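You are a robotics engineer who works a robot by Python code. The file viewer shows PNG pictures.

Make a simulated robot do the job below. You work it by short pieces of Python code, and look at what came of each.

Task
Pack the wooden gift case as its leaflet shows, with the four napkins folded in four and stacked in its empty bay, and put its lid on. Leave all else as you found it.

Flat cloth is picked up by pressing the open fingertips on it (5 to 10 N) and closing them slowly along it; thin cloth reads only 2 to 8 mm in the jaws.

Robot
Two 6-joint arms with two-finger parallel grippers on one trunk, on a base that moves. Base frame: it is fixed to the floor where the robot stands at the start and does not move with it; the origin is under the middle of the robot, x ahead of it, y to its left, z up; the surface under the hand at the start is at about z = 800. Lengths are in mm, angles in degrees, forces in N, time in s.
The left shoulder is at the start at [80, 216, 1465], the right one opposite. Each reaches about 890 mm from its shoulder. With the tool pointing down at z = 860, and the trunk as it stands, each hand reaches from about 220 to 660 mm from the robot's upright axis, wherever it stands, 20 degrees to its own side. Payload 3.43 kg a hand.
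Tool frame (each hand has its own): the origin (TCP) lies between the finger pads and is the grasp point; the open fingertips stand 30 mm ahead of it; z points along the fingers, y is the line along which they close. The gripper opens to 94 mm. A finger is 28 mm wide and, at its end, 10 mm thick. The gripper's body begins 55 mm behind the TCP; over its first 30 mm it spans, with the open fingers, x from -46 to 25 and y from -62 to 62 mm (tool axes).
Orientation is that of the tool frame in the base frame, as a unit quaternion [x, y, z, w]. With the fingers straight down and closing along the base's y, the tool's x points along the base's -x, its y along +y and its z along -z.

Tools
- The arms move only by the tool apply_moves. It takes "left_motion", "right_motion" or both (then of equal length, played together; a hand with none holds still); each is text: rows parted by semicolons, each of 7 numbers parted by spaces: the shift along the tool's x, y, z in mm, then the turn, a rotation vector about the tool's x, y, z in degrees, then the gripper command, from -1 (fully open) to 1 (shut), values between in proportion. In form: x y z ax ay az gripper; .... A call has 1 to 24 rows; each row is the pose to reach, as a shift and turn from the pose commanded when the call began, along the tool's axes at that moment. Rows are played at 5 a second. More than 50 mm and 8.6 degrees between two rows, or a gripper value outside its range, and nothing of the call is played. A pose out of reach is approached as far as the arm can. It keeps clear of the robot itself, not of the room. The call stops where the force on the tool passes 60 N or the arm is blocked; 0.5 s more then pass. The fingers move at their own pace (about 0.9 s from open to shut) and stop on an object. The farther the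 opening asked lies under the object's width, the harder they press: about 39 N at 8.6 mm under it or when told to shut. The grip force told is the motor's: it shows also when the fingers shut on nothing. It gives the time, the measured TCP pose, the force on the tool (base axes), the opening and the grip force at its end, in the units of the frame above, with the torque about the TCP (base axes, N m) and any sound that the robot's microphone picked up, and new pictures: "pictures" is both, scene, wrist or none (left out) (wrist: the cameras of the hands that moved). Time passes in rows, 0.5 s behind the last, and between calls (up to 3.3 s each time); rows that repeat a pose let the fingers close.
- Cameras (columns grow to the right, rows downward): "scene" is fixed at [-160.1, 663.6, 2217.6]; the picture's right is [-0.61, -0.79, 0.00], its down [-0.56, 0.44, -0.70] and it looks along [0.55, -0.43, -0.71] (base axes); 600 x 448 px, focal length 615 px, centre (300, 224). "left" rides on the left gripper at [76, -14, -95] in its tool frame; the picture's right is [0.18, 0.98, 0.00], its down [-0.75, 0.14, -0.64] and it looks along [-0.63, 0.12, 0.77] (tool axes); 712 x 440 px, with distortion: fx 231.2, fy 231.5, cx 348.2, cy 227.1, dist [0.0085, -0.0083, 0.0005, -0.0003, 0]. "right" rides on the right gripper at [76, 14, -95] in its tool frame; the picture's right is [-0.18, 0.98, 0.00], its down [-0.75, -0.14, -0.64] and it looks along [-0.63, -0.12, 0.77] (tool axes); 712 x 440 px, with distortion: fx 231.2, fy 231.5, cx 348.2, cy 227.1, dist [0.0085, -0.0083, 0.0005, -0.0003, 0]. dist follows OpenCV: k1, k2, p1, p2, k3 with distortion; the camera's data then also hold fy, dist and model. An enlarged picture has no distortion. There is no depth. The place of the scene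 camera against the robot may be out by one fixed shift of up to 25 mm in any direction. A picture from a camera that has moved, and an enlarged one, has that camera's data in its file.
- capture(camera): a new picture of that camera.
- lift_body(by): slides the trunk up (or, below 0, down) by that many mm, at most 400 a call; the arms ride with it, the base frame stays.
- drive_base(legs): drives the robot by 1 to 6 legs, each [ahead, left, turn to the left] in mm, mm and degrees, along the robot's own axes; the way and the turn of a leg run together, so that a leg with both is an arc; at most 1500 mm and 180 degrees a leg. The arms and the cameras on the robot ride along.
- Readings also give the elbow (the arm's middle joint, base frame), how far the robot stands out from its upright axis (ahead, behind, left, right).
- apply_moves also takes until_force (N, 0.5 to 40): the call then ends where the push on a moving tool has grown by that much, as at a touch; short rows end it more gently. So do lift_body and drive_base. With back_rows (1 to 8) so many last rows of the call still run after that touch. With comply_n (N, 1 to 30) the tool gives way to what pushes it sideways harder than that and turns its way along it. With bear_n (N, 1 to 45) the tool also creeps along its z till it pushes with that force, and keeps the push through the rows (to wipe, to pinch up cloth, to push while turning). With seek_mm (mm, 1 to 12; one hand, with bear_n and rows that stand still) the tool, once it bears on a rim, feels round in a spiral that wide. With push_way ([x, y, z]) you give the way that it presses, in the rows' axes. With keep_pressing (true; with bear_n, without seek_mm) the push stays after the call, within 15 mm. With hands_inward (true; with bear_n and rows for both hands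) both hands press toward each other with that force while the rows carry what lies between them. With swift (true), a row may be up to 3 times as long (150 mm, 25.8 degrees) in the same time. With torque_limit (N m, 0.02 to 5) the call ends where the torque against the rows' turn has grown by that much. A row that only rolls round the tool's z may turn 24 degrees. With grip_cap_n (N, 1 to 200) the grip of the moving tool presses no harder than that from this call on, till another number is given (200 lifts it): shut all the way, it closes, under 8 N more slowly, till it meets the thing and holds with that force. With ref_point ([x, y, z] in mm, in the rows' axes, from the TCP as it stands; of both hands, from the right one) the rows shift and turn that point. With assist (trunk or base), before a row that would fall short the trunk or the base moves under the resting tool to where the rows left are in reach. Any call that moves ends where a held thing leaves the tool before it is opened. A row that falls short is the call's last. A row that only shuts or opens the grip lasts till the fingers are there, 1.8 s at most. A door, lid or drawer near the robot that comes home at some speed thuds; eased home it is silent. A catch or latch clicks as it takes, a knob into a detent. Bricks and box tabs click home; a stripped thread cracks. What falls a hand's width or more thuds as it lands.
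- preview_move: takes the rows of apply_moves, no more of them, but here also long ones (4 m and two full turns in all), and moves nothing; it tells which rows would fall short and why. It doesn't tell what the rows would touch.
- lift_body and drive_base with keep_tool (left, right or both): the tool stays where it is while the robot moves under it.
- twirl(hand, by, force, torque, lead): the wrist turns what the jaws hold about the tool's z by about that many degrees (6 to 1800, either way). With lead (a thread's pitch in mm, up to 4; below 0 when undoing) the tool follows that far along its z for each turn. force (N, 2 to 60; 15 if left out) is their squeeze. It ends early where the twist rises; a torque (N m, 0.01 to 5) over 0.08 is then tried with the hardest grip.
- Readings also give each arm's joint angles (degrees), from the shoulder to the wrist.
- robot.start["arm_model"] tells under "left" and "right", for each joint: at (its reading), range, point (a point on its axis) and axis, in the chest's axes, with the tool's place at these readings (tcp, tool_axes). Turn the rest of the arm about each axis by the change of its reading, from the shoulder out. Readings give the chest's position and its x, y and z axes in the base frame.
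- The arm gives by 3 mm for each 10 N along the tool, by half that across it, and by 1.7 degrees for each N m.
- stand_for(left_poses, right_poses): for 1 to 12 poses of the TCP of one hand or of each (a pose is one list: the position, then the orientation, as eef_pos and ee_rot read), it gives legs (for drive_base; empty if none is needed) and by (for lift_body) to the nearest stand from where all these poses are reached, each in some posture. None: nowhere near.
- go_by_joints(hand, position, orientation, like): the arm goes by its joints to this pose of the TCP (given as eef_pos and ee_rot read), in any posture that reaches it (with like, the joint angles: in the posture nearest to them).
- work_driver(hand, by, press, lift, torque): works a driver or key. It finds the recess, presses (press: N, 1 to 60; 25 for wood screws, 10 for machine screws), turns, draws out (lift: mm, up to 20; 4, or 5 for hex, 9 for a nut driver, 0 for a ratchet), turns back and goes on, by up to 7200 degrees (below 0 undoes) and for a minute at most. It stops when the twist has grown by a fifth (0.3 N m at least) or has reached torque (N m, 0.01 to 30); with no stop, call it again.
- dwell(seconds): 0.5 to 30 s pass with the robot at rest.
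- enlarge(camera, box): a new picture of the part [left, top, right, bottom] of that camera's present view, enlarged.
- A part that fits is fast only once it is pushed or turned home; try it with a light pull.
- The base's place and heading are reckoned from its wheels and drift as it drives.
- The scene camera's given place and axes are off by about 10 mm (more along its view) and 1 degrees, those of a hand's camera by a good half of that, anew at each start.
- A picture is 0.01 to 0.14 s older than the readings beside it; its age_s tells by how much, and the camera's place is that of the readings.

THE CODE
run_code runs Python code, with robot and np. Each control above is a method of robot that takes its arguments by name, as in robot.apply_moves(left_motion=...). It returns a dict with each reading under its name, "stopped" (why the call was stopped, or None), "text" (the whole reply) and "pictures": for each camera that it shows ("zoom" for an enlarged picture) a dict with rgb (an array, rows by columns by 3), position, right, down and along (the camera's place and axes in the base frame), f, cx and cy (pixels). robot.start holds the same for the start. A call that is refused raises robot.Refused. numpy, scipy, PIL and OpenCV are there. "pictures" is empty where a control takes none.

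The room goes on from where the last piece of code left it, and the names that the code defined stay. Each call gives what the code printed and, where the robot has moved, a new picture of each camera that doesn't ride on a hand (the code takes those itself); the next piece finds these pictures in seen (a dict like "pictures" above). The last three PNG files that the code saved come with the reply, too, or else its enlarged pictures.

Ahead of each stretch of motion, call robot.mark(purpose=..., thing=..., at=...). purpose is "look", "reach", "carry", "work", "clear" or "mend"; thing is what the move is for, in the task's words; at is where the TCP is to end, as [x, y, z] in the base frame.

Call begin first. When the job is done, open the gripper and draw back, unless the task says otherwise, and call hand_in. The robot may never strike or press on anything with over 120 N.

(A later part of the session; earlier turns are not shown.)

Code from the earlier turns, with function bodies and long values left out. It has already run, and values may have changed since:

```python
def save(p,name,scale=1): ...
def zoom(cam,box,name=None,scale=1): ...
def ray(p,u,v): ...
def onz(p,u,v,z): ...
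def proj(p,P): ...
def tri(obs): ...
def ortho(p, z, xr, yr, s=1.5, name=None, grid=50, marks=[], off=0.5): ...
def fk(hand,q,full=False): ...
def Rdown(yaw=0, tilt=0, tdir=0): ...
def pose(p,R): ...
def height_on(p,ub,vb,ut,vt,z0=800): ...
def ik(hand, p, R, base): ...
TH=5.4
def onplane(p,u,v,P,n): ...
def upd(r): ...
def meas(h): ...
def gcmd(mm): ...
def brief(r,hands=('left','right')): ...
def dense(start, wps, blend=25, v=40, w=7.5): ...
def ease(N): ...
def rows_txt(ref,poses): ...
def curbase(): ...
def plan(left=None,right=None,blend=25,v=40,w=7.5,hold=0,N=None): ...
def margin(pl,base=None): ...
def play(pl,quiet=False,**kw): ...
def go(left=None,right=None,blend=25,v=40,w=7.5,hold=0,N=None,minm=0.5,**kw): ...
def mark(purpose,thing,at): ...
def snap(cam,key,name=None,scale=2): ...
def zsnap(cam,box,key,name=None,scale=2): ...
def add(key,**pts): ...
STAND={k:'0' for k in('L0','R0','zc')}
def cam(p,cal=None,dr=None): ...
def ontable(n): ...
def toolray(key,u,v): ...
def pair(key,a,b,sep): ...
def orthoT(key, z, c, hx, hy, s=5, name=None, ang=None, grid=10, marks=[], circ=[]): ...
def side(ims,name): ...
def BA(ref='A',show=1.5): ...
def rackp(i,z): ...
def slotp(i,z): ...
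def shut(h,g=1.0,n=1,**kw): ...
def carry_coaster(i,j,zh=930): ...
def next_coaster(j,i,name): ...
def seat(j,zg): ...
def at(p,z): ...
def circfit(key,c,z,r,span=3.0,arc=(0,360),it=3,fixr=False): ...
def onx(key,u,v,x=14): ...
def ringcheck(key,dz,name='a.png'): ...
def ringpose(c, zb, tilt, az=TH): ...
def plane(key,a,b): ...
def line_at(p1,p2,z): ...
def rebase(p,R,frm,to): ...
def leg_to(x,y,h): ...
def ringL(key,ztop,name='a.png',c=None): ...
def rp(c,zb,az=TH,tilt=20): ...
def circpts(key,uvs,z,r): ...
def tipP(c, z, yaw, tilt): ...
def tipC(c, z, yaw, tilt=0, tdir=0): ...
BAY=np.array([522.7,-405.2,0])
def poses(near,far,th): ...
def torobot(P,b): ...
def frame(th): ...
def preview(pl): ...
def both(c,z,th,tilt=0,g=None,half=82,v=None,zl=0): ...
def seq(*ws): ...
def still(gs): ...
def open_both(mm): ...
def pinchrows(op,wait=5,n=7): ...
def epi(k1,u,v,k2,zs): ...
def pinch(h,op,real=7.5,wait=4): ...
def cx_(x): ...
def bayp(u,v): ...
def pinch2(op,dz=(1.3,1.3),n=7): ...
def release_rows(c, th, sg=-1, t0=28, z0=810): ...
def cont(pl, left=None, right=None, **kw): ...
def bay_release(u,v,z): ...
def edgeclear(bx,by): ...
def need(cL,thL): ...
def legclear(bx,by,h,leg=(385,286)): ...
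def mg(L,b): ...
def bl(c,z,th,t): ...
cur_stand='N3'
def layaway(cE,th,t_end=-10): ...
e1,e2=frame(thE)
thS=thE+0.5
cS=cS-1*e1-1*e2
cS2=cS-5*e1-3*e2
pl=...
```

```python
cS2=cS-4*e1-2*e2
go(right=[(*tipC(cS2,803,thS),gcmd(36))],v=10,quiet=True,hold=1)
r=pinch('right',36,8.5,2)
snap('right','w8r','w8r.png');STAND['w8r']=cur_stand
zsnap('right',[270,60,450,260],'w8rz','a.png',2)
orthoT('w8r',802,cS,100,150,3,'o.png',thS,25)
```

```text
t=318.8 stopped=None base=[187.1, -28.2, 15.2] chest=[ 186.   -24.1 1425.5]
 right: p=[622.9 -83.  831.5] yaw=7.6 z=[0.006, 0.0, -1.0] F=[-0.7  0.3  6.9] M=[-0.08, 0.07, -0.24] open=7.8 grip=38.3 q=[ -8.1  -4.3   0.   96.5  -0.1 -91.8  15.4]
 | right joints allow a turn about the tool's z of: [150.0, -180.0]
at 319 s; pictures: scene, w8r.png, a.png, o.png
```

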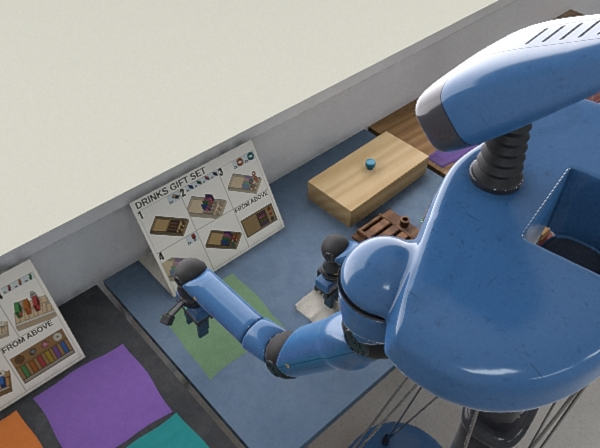

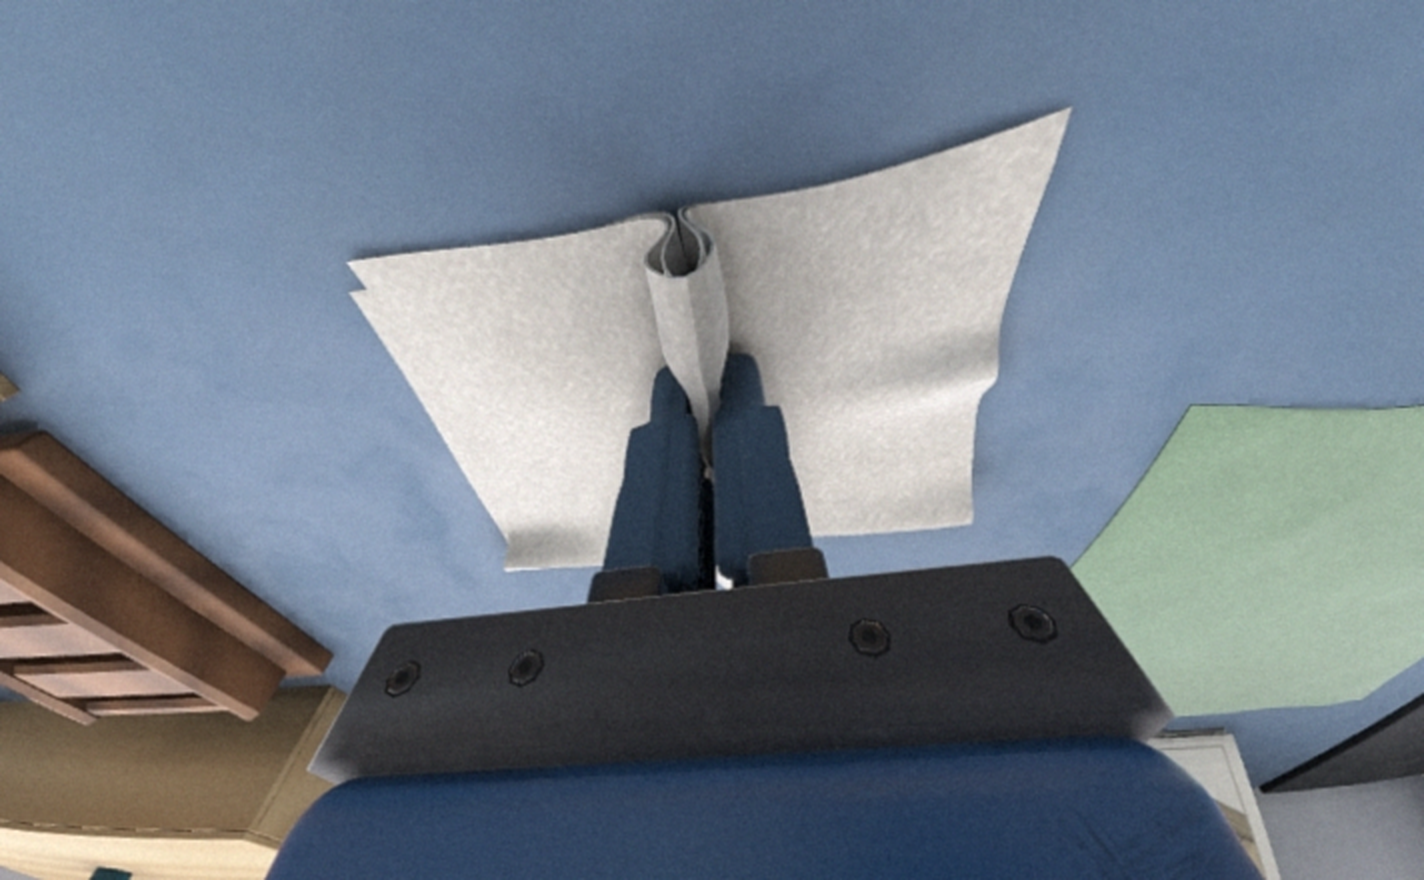

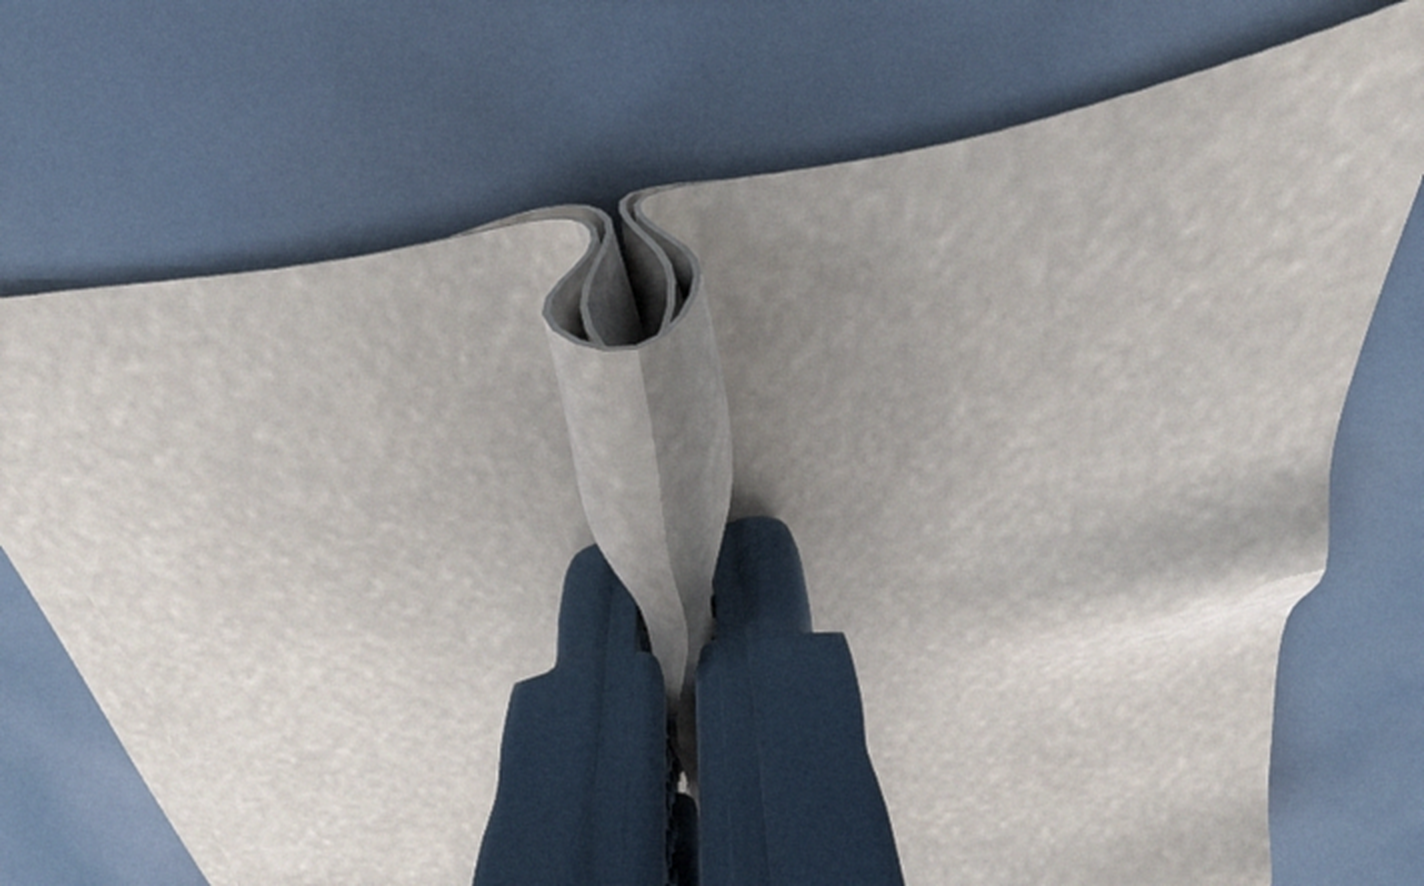

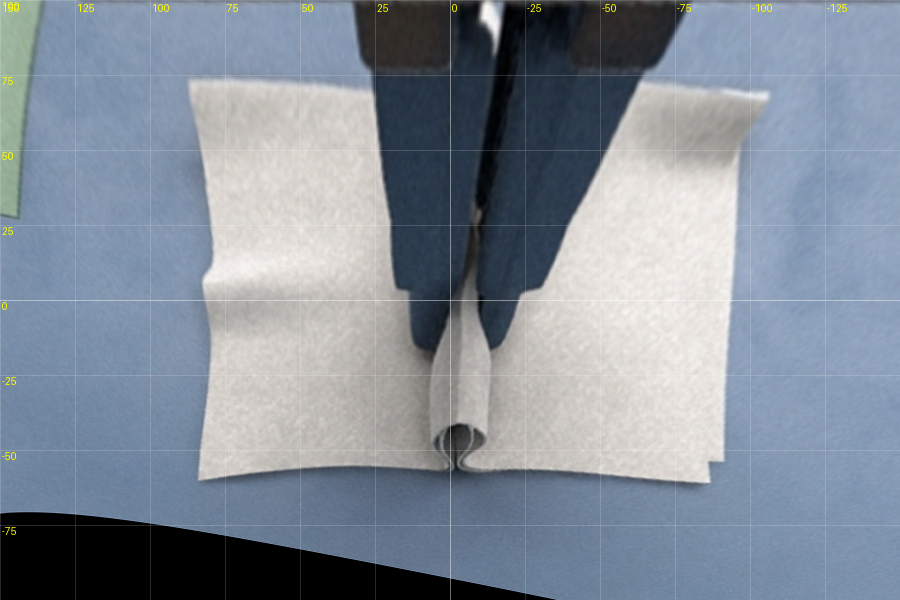

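```python
cS3=cS-23*e1-2.5*e2
mark('mend','white napkin',at(cS3,834))
T=lambda c,z,o:(*tipC(c,z,thS),gcmd(o) if o else 1.0)
pl={'right':[T(cS2,807,24),T(cS2,808,24),T(cS2-6*e1,808,24),T(cS2-14*e1,808,24),T(cS3,807,24),T(cS3,806.8,18),T(cS3,806.6,12),T(cS3,806.4,0),T(cS3,806.4,0)]}
play(pl)
snap('right','w9r','w9r.png');STAND['w9r']=cur_stand
zsnap('right',[270,80,450,260],'w9rz','a.png',2)
```

```text
t=321.6 stopped=None base=[187.1, -28.2, 15.2] chest=[ 186.4  -24.2 1425.6]
 right: p=[602.8 -86.  834.3] yaw=7.6 z=[-0.004, -0.0, -1.0] F=[0.2 0.2 3.3] M=[-0.06, 0.24, -0.21] open=6.4 grip=24.0 q=[ -9.   -7.1   0.   99.8   0.  -92.9  16.4]
 | right joints allow a turn about the tool's z of: [150.0, -180.0]
at 324 s; pictures: scene, w9r.png, a.png
```

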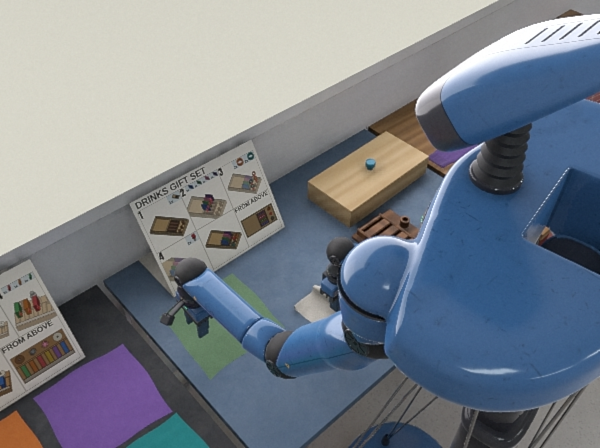

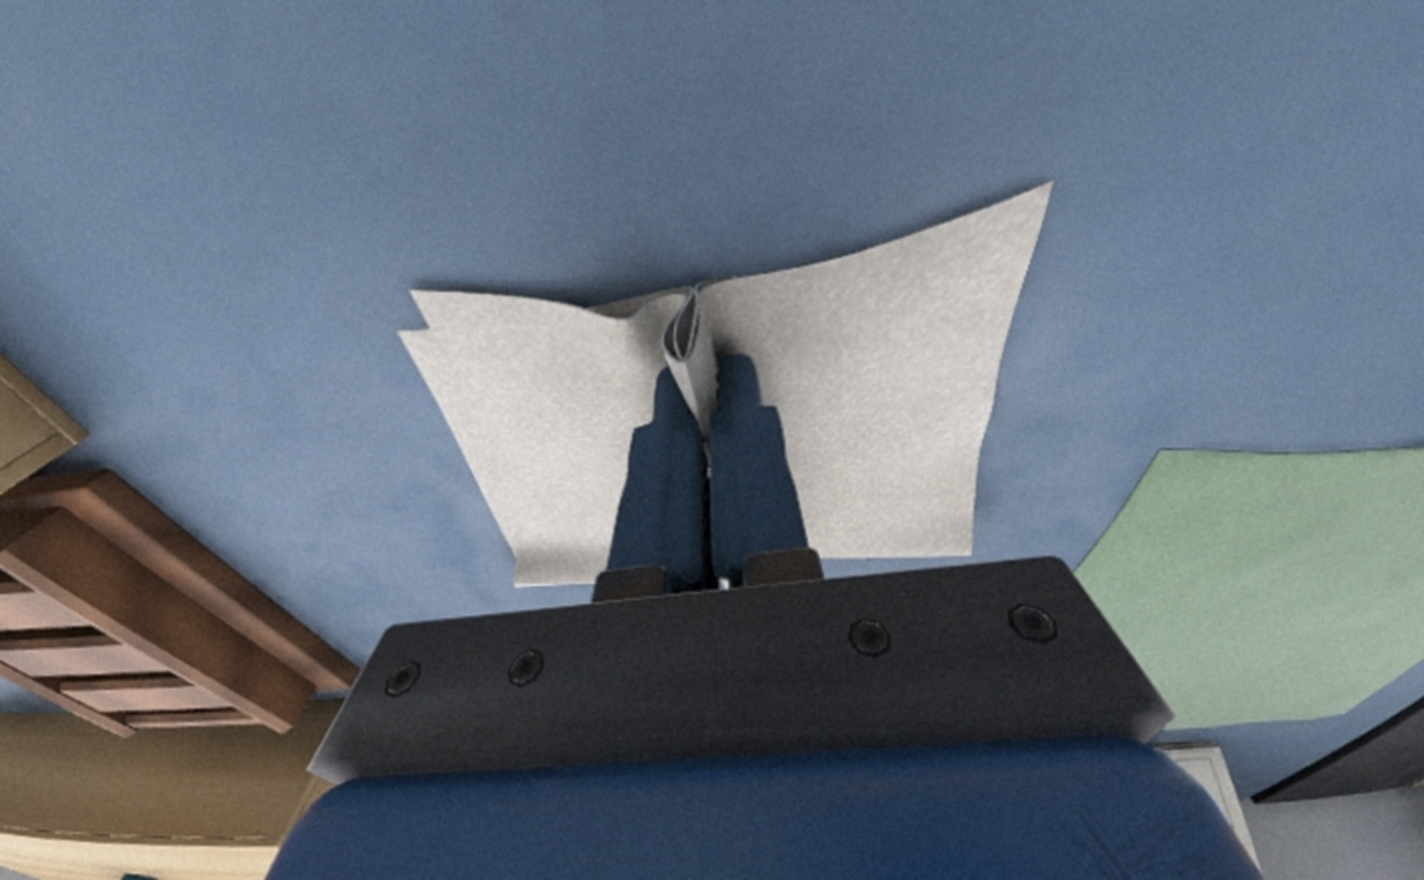

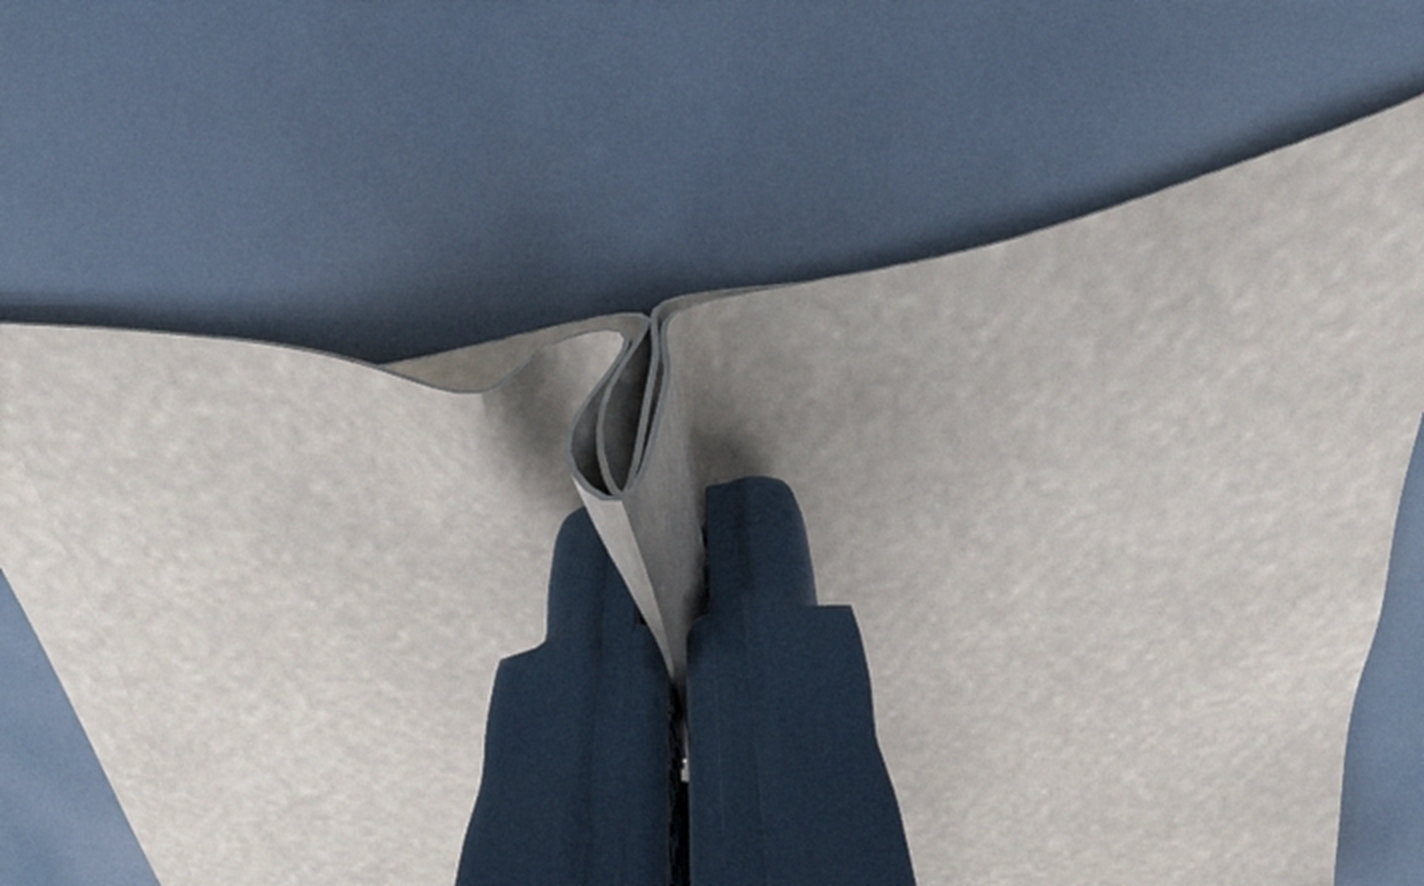

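```python
mark('carry','white napkin',at(cS3,866))
go(right=[(*tipC(cS3,836,thS),1.0)],v=12)
snap('right','wAr','wAr.png');STAND['wAr']=cur_stand
zsnap('right',[270,80,450,260],'wArz','a.png',2)
```

```text
t=324.6 stopped=None base=[187.1, -28.2, 15.2] chest=[ 186.7  -24.2 1425.6]
 right: p=[602.9 -86.6 864.8] yaw=7.6 z=[-0.004, -0.0, -1.0] F=[ 0.1  0.3 -0.3] M=[-0.07, 0.11, -0.34] open=6.2 grip=24.0 q=[ -8.8  -7.3   0.  105.4   0.1 -98.3  16.3]
 | right joints allow a turn about the tool's z of: [150.0, -180.0]
at 325 s; pictures: scene, wAr.png, a.png
```

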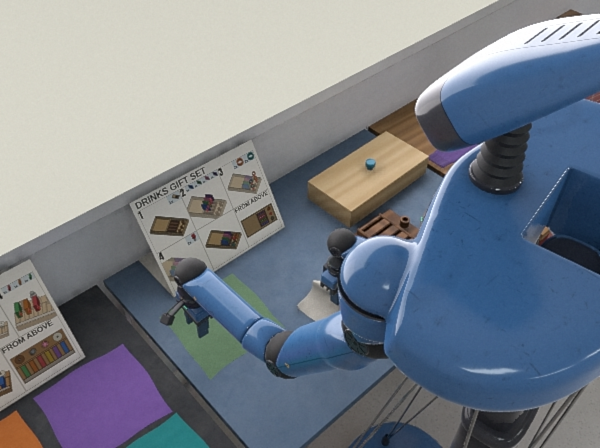

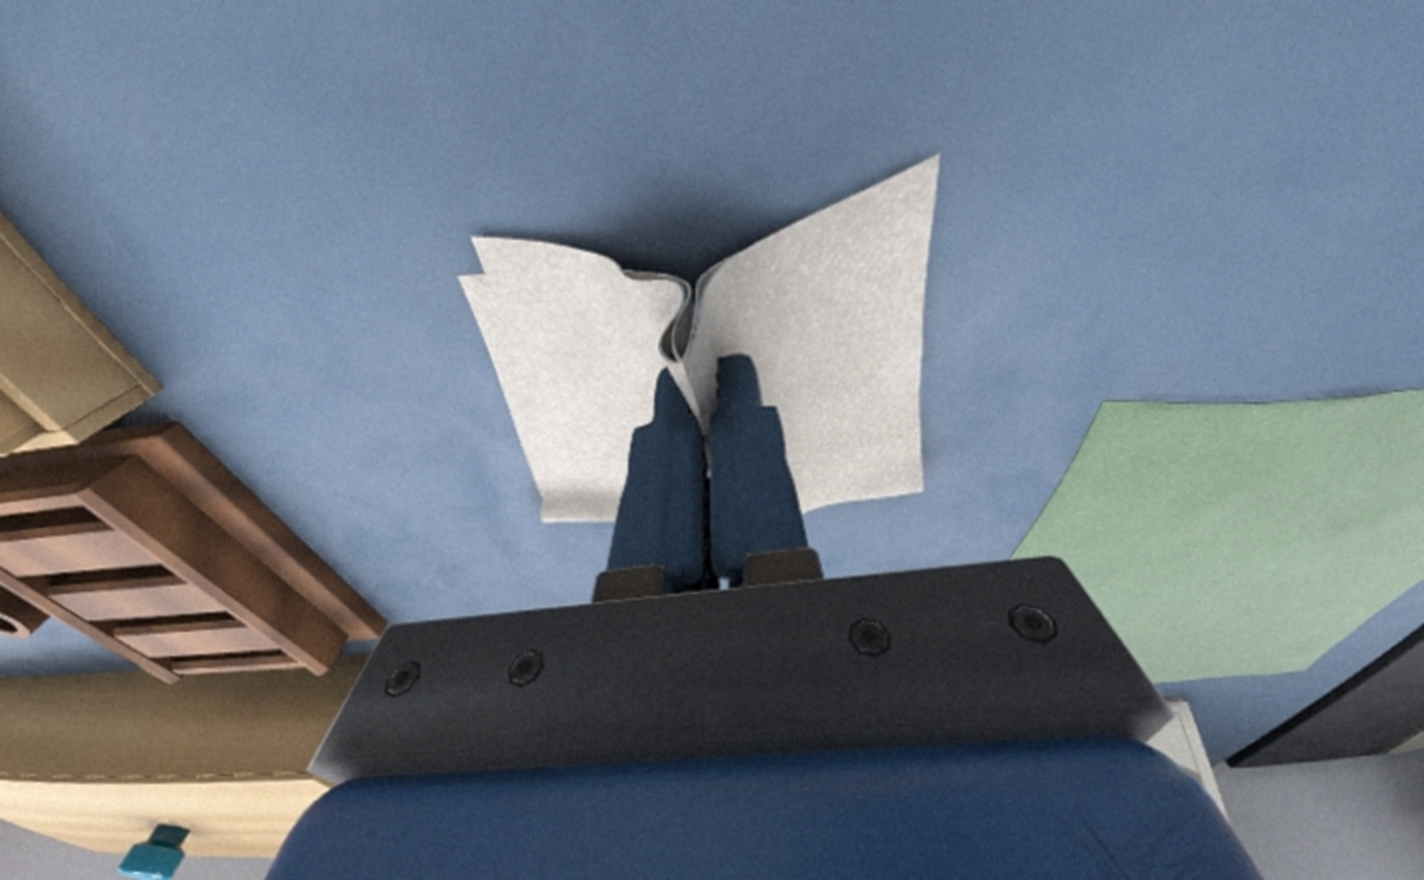

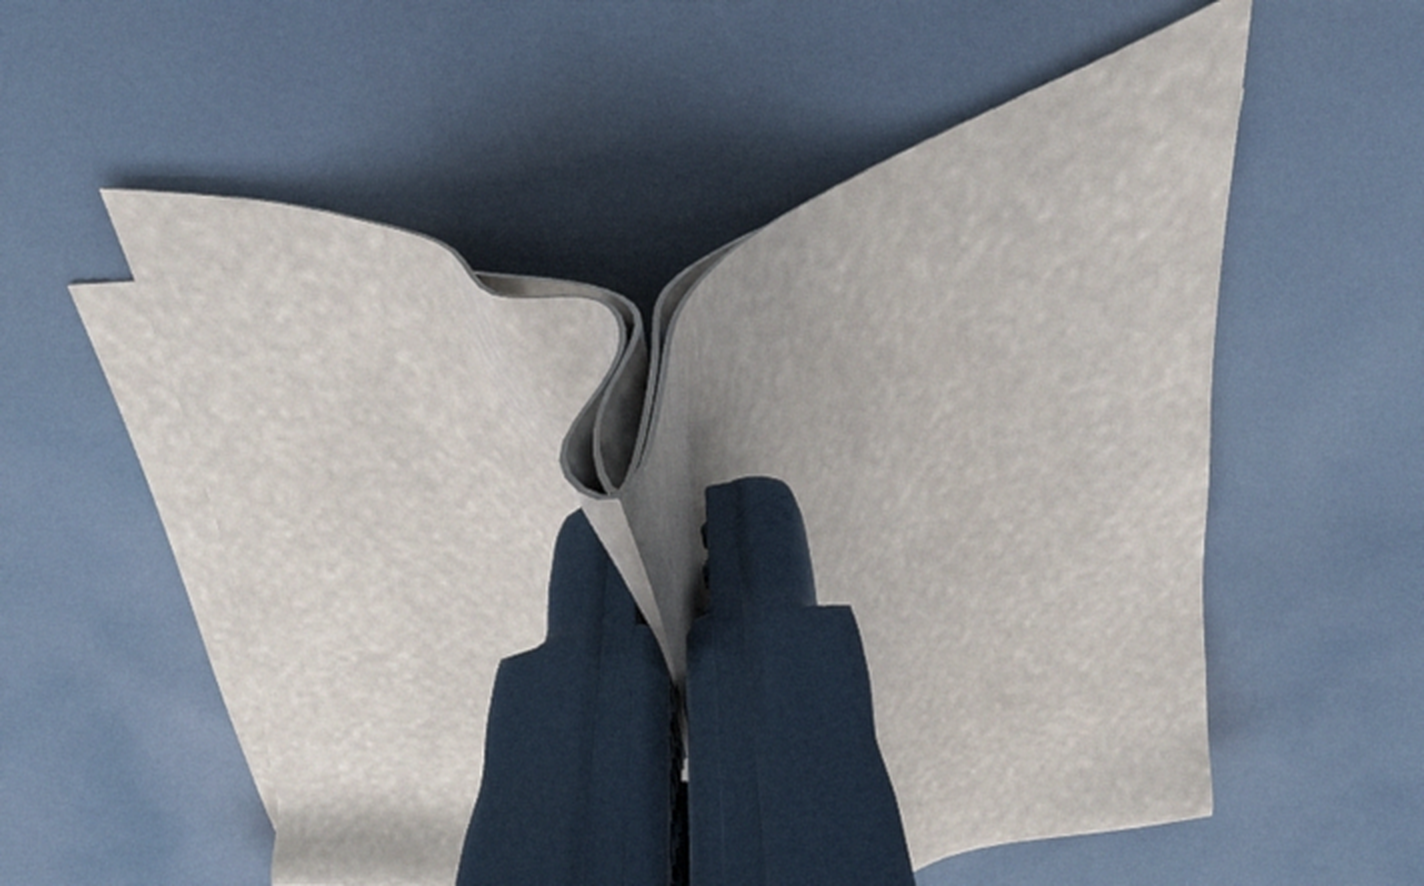

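```python
Rr=[(*tipC(cS3+[-3,-3,0],908,thS,3,-10),1.0),(*tipC(bayp(-24,150),912,TH,4,-20),1.0)]
pl=plan(right=Rr,blend=22,v=28);print(len(pl['right']),margin(pl))
if preview(pl):
    mark('carry','white napkin',tipC(bayp(-24,-28),842,TH)[0])
    play(pl)
    snap('right','wBr','wBr.png');STAND['wBr']=cur_stand
    orthoT('wBr',848,BAY,110,130,3.5,'o.png',TH,20)
```

```text
11 {'right': 6.4}
preview: right hand would fall short: row 10, 11 (row 10: the arm would meet the robot's body; short by 24.0 mm and 0.0 degrees; no clear posture reaches the last pose from here; it does with the base -71.0 mm ahead and 71.0 to the left; it does with the tool turned by [-15.0, -1.0, -1.0] degrees about the base axes; with assist the robot looks for a place from which the rows are in reach)
at 325 s; pictures: scene
```

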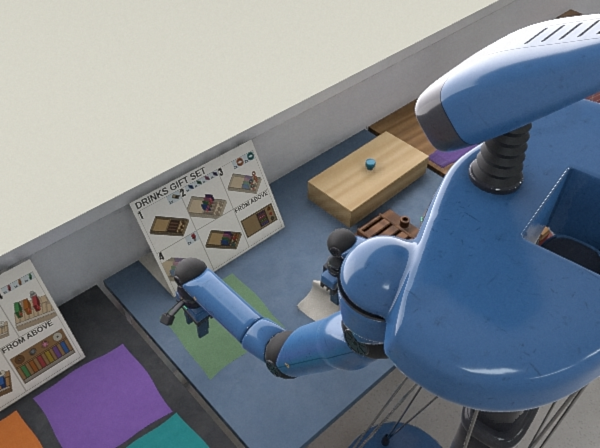

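```python
def pv(hand,poses):
    txt=rows_txt(meas(hand),[(p,R,1.0) for p,R in poses])
    r=robot.preview_move(**{hand+'_motion':txt});return r['text'] if isinstance(r,dict) else r
for nm,(v,z) in dict(a=(150,912),b=(70,896),c=(8,862),d=(-28,842),e=(-57,870),f=(0,905)).items():
    out=[]
    for t,td in((0,0),(8,-85),(15,-85),(22,-85),(10,180),(12,-130)):
        p,R=tipC(bayp(-24,v),z,TH,t,td);q,m=ik('right',p,R,curbase())
        s=pv('right',[(p,R)]);ok='every row' in s
        out.append(f"{t}/{td}:{'ok' if ok else 'NO'}(J1 {q[0]:.0f},J2 {q[1]:.0f},m{m:.0f})")
    print(nm,' '.join(out))
```

```text
a 0/0:NO(J1 31,J2 -29,m8) 8/-85:NO(J1 20,J2 -31,m11) 15/-85:ok(J1 10,J2 -31,m11) 22/-85:ok(J1 1,J2 -31,m10) 10/180:NO(J1 28,J2 -22,m-4) 12/-130:ok(J1 18,J2 -25,m0)
b 0/0:NO(J1 52,J2 -22,m8) 8/-85:NO(J1 44,J2 -26,m15) 15/-85:NO(J1 37,J2 -28,m16) 22/-85:NO(J1 28,J2 -30,m17) 10/180:NO(J1 46,J2 -16,m-1) 12/-130:NO(J1 39,J2 -21,m6)
c 0/0:NO(J1 62,J2 -15,m13) 8/-85:NO(J1 57,J2 -19,m20) 15/-85:NO(J1 52,J2 -23,m26) 22/-85:NO(J1 46,J2 -25,m25) 10/180:NO(J1 56,J2 -11,m5) 12/-130:NO(J1 51,J2 -15,m13)
d 0/0:NO(J1 66,J2 -11,m16) 8/-85:NO(J1 62,J2 -15,m23) 15/-85:NO(J1 58,J2 -18,m30) 22/-85:NO(J1 53,J2 -22,m32) 10/180:ok(J1 60,J2 -6,m9) 12/-130:NO(J1 56,J2 -12,m17)
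e 0/0:NO(J1 69,J2 -6,m11) 8/-85:NO(J1 66,J2 -11,m18) 15/-85:NO(J1 62,J2 -15,m25) 22/-85:NO(J1 58,J2 -18,m29) 10/180:ok(J1 64,J2 -3,m5) 12/-130:NO(J1 60,J2 -8,m13)
f 0/0:NO(J1 63,J2 -13,m5) 8/-85:NO(J1 58,J2 -17,m12) 15/-85:NO(J1 53,J2 -21,m18) 22/-85:NO(J1 48,J2 -24,m18) 10/180:NO(J1 57,J2 -8,m-2) 12/-130:NO(J1 52,J2 -14,m6)
at 325 s; pictures: scene
```

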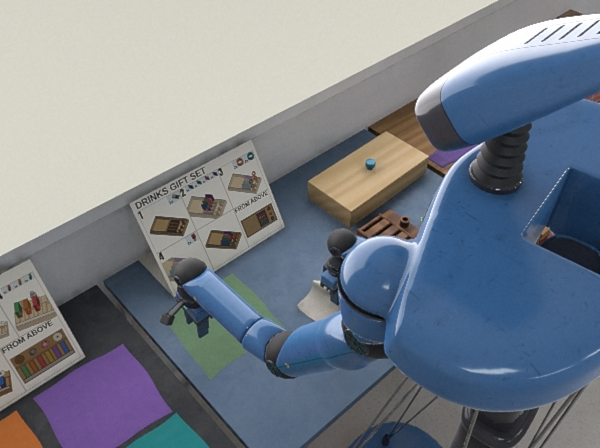

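```python
N4=(170,-94,0.5)
b0=curbase();b4=(*N4,b0[3])
def elbow_ok(q): return np.sin(np.radians(q[0]))*np.sin(np.radians(5-q[1]))
for v,z in((150,912),(70,896),(8,862),(-28,842),(-57,870),(0,905)):
    q,m=ik('right',*tipC(bayp(-24,v),z,TH),b4);print(v,q[:2].round(),round(m,1),round(elbow_ok(q),3))
p4,R4=tipC(bayp(-20,175),910,TH,0)
p3,R3=rebase(p4,R4,b4,b0);print(p3.round(1),ik('right',p3,R3,b0))
```

```text
150 [-12. -17.] 4.1 -0.077
70 [  7. -17.] 7.1 0.048
8 [ 21. -15.] 12.7 0.119
-28 [ 27. -12.] 15.9 0.135
-57 [32. -9.] 10.6 0.129
0 [ 22. -13.] 4.6 0.116
[527.9 -78.2 940. ] (array([ -17.4,  -15.8,  126.6,    0. , -110.8,   12.5]), np.float64(4.227875430441401))
at 325 s; pictures: none, as the robot has not moved
```

```python
Rr=[(*tipC(cS3+[-5,0,0],892,thS,0),1.0),(p3,R3,1.0)]
pl=plan(right=Rr,blend=22,v=28);print(len(pl['right']),margin(pl))
if preview(pl):
    mark('carry','white napkin',tipC(bayp(-24,-28),842,TH)[0])
    play(pl)
    r=upd(robot.drive_base(legs=[leg_to(*N4)]));brief(r,['left','right']);cur_stand='N4'
    snap('right','wBr','wBr.png');STAND['wBr']=cur_stand
    orthoT('wBr',848,BAY,110,130,3.5,'o.png',TH,20)
```

```text
6 {'right': 4.2}
preview: every row is in reach
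t=326.2 stopped=None base=[187.0, -28.2, 15.2] chest=[ 186.4  -24.4 1425.6]
 right: p=[527.3 -77.7 939.9] yaw=19.8 z=[0.011, -0.002, -1.0] F=[-0.8  0.2  0.5] M=[0.21, 0.0, -0.33] open=6.2 grip=24.1 q=[ -18.2  -15.9    0.   126.7   -0.5 -110.4   13.2]
 | right joints allow a turn about the tool's z of: [160.0, -180.0]
t=328.3 stopped=None base=[166.5, -93.6, 0.1] chest=[ 169.6  -92.8 1425.6]
 left: p=[774.   62.6 902.9] yaw=-101.7 z=[0.068, -0.011, -0.998] F=[-1.7  5.1  5.7] M=[-1.19, -0.53, -0.07] open=41.9 grip=0.0 q=[ -6.7  26.5   0.   68.2   0.3 -90.8 -95.2]
 right: p=[ 485.9 -230.8  939.4] yaw=5.0 z=[0.008, -0.004, -1.0] F=[-0.9  0.6 -0.1] M=[-0.1, 0.01, -0.07] open=6.2 grip=23.5 q=[ -18.2  -15.9    0.   126.6   -0.3 -110.4   13.3]
at 329 s; pictures: scene, wBr.png, o.png
```

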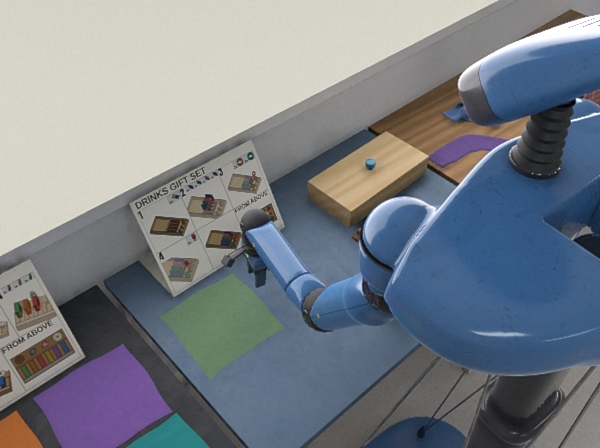

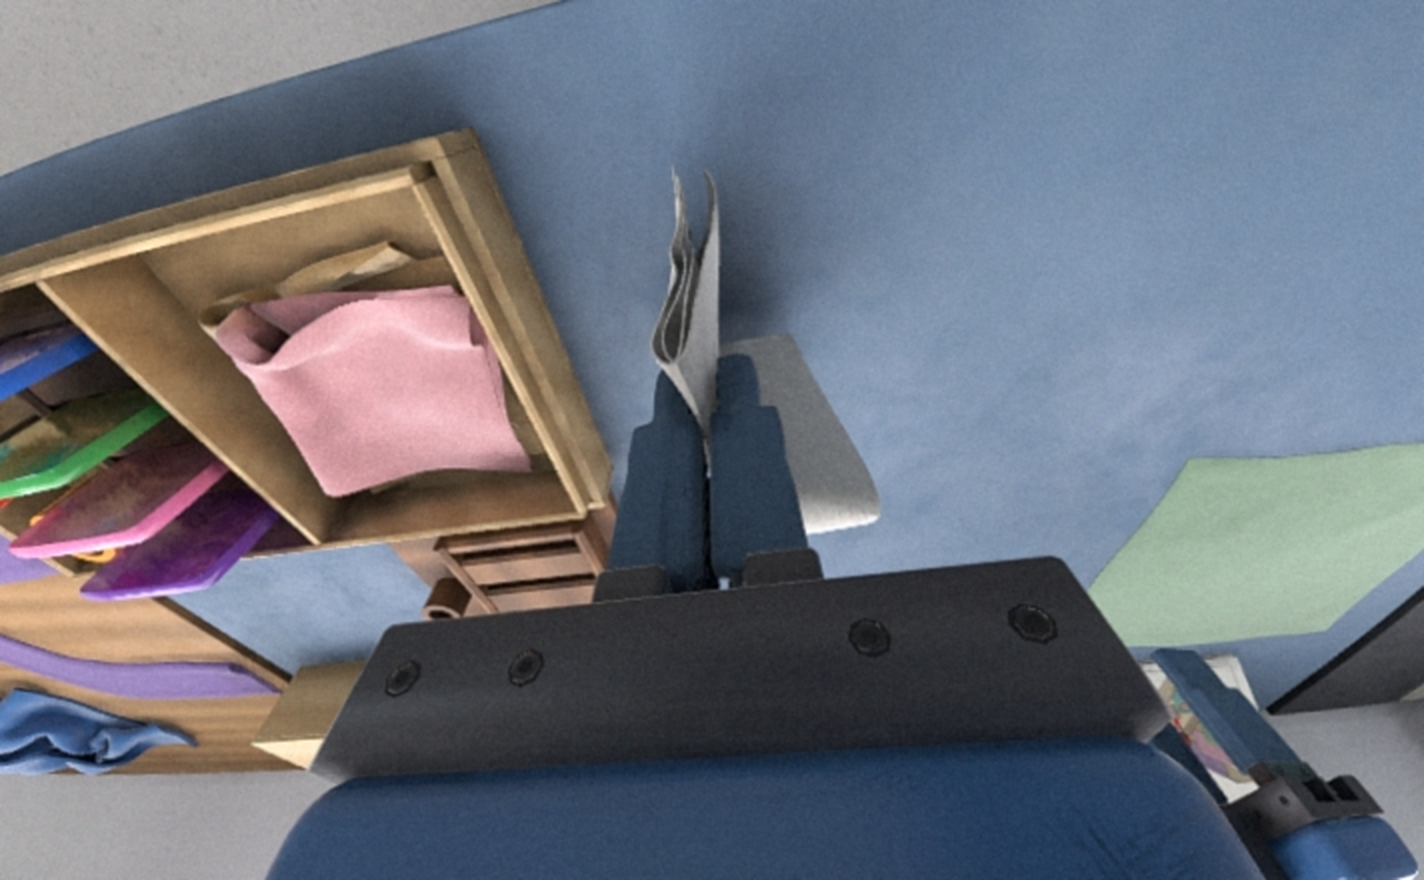

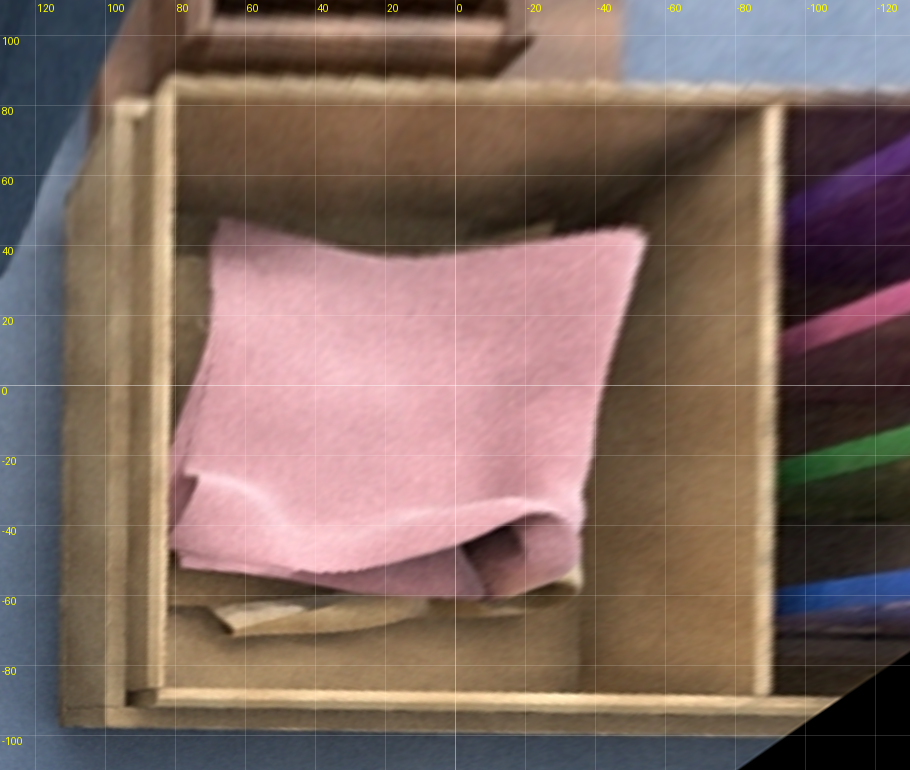

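```python
BAY0=np.array(BAY).copy();BAY=(bayp(-3,-2))[:len(BAY0)]
Rr=[(*tipC(bayp(-22,75),890,TH),1.0),(*tipC(bayp(-22,15),862,TH),1.0),(*tipC(bayp(-22,-29),843,TH),1.0,16)]
pl=plan(right=Rr,blend=25,v=24);print(len(pl['right']),margin(pl))
if preview(pl):
    play(pl)
    snap('right','wCr','wCr.png');STAND['wCr']=cur_stand
    orthoT('wCr',828,BAY,110,130,3.5,'o.png',TH,20)
```

```text
12 {'right': 5.2}
preview: every row is in reach
t=332.4 stopped=None base=[166.6, -93.3, 0.1] chest=[ 170.3  -92.3 1425.6]
 right: p=[ 500.7 -438.4  872.6] yaw=5.2 z=[0.002, 0.0, -1.0] F=[-0.4 -0.3 -0.9] M=[0.05, 0.17, -0.05] open=6.2 grip=23.9 q=[ 28.  -11.8   0.  111.    0.1 -99.1 -32.9]
 | right joints allow a turn about the tool's z of: [200.0, -140.0]
at 333 s; pictures: scene, wCr.png, o.png
```

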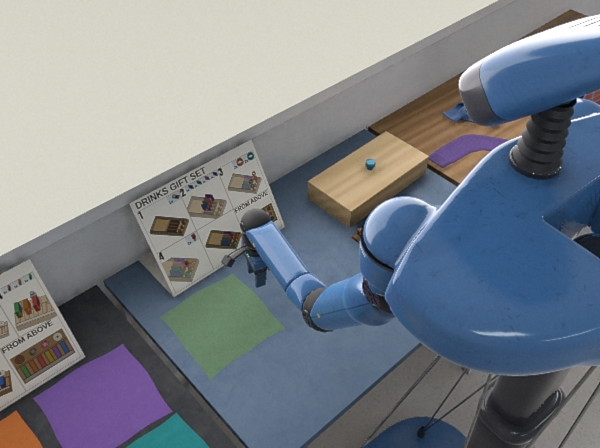

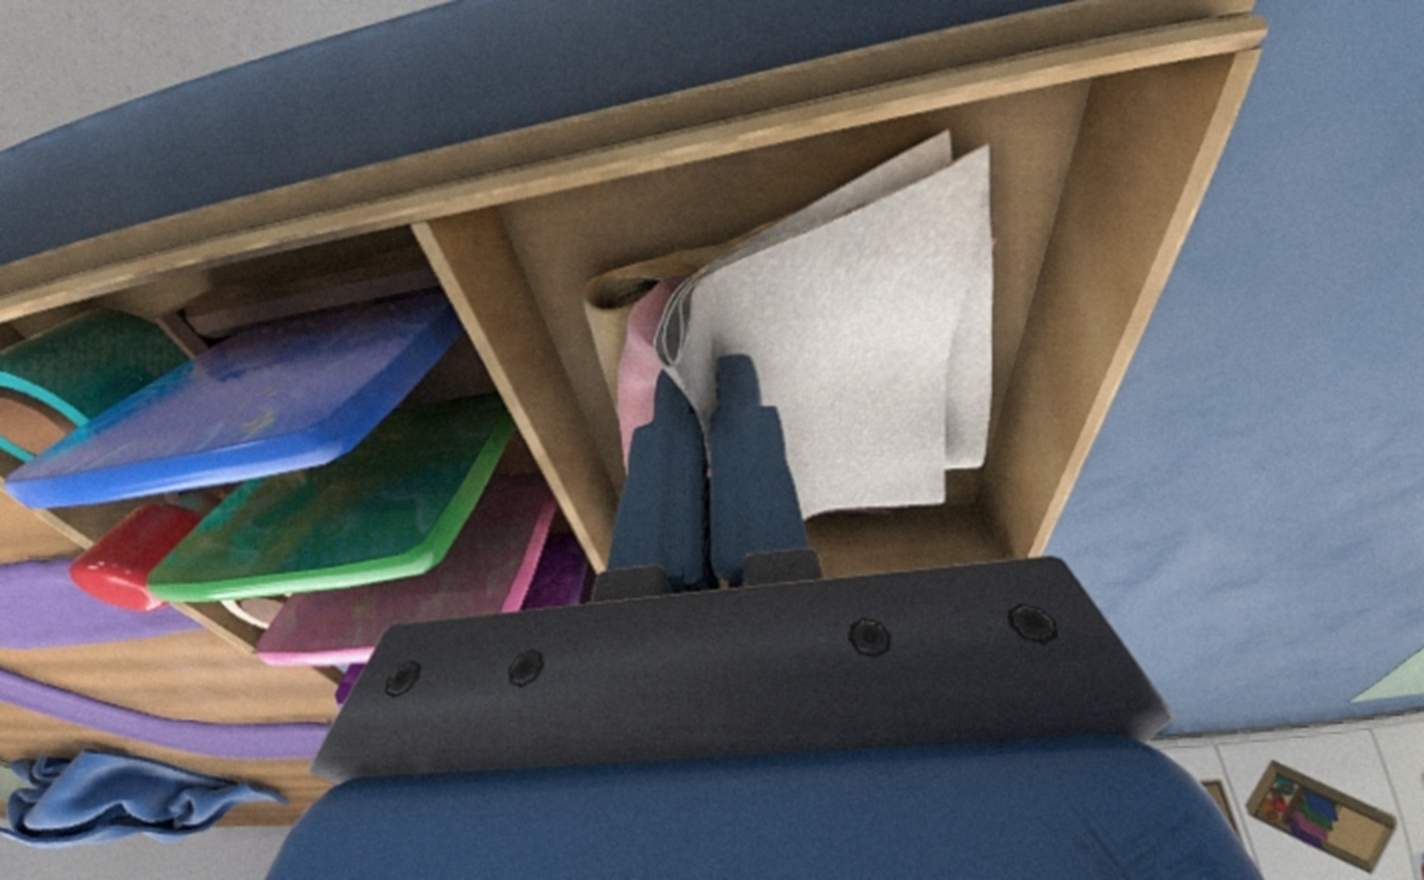

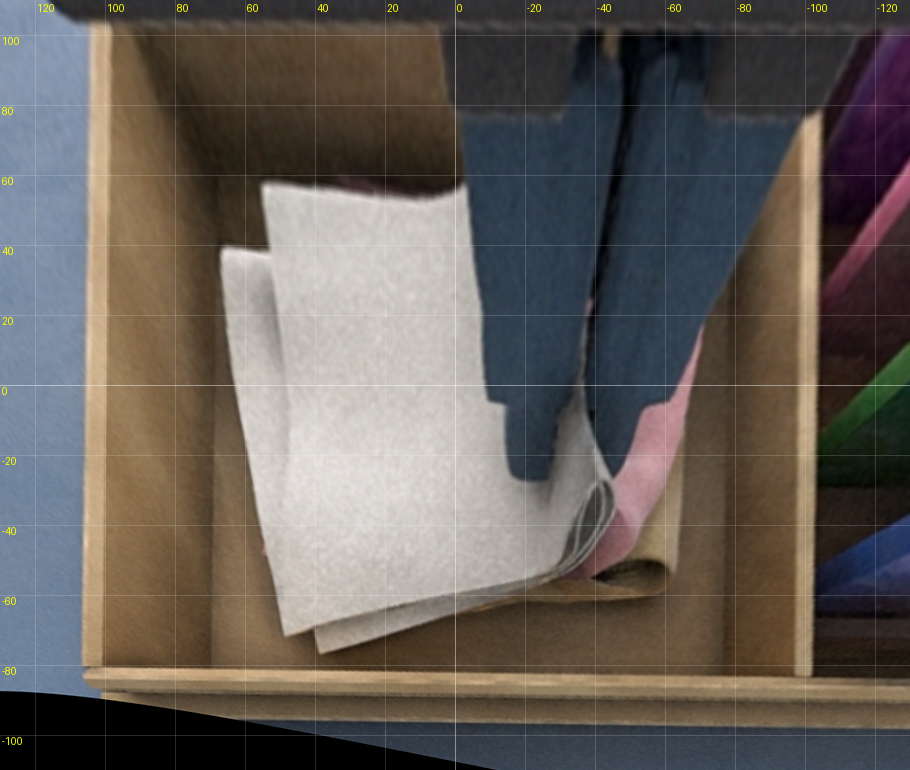

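```python
st=[(-19,-30,838,0),(-18,-31,837,24),(-18,-33,838,24),(-18,-43,843,24),(-18,-54,851,24),(-18,-61,862,24),(-16,-60,882,26),(-12,-40,899,34),(-8,-12,904,42)]
pl={'right':[(*tipC(bayp(u,v),z,TH),gcmd(o) if o else 1.0) for u,v,z,o in st]}
print(margin(pl))
if preview(pl):
    mark('clear','white napkin',pl['right'][-1][0]);play(pl)
    snap('right','wDr','wDr.png');STAND['wDr']=cur_stand
    zsnap('right',[230,50,470,260],'wDrz','a.png',2);STAND['wDrz']=cur_stand
    orthoT('wDr',830,BAY,110,130,3.5,'o.png',TH,20)
```

```text
{'right': 4.5}
preview: every row is in reach
t=335.0 stopped=None base=[166.6, -93.3, 0.1] chest=[ 170.4  -92.7 1425.6]
 right: p=[ 513.1 -420.5  934. ] yaw=5.6 z=[-0.006, 0.002, -1.0] F=[-0.8  0.   0. ] M=[-0.06, -0.12, -0.34] open=42.3 grip=0.0 q=[  23.5   -9.6    0.   120.2   -0.1 -110.9  -28.9]
 | right joints allow a turn about the tool's z of: [200.0, -140.0]
at 335 s; pictures: scene, wDr.png, a.png, o.png
```

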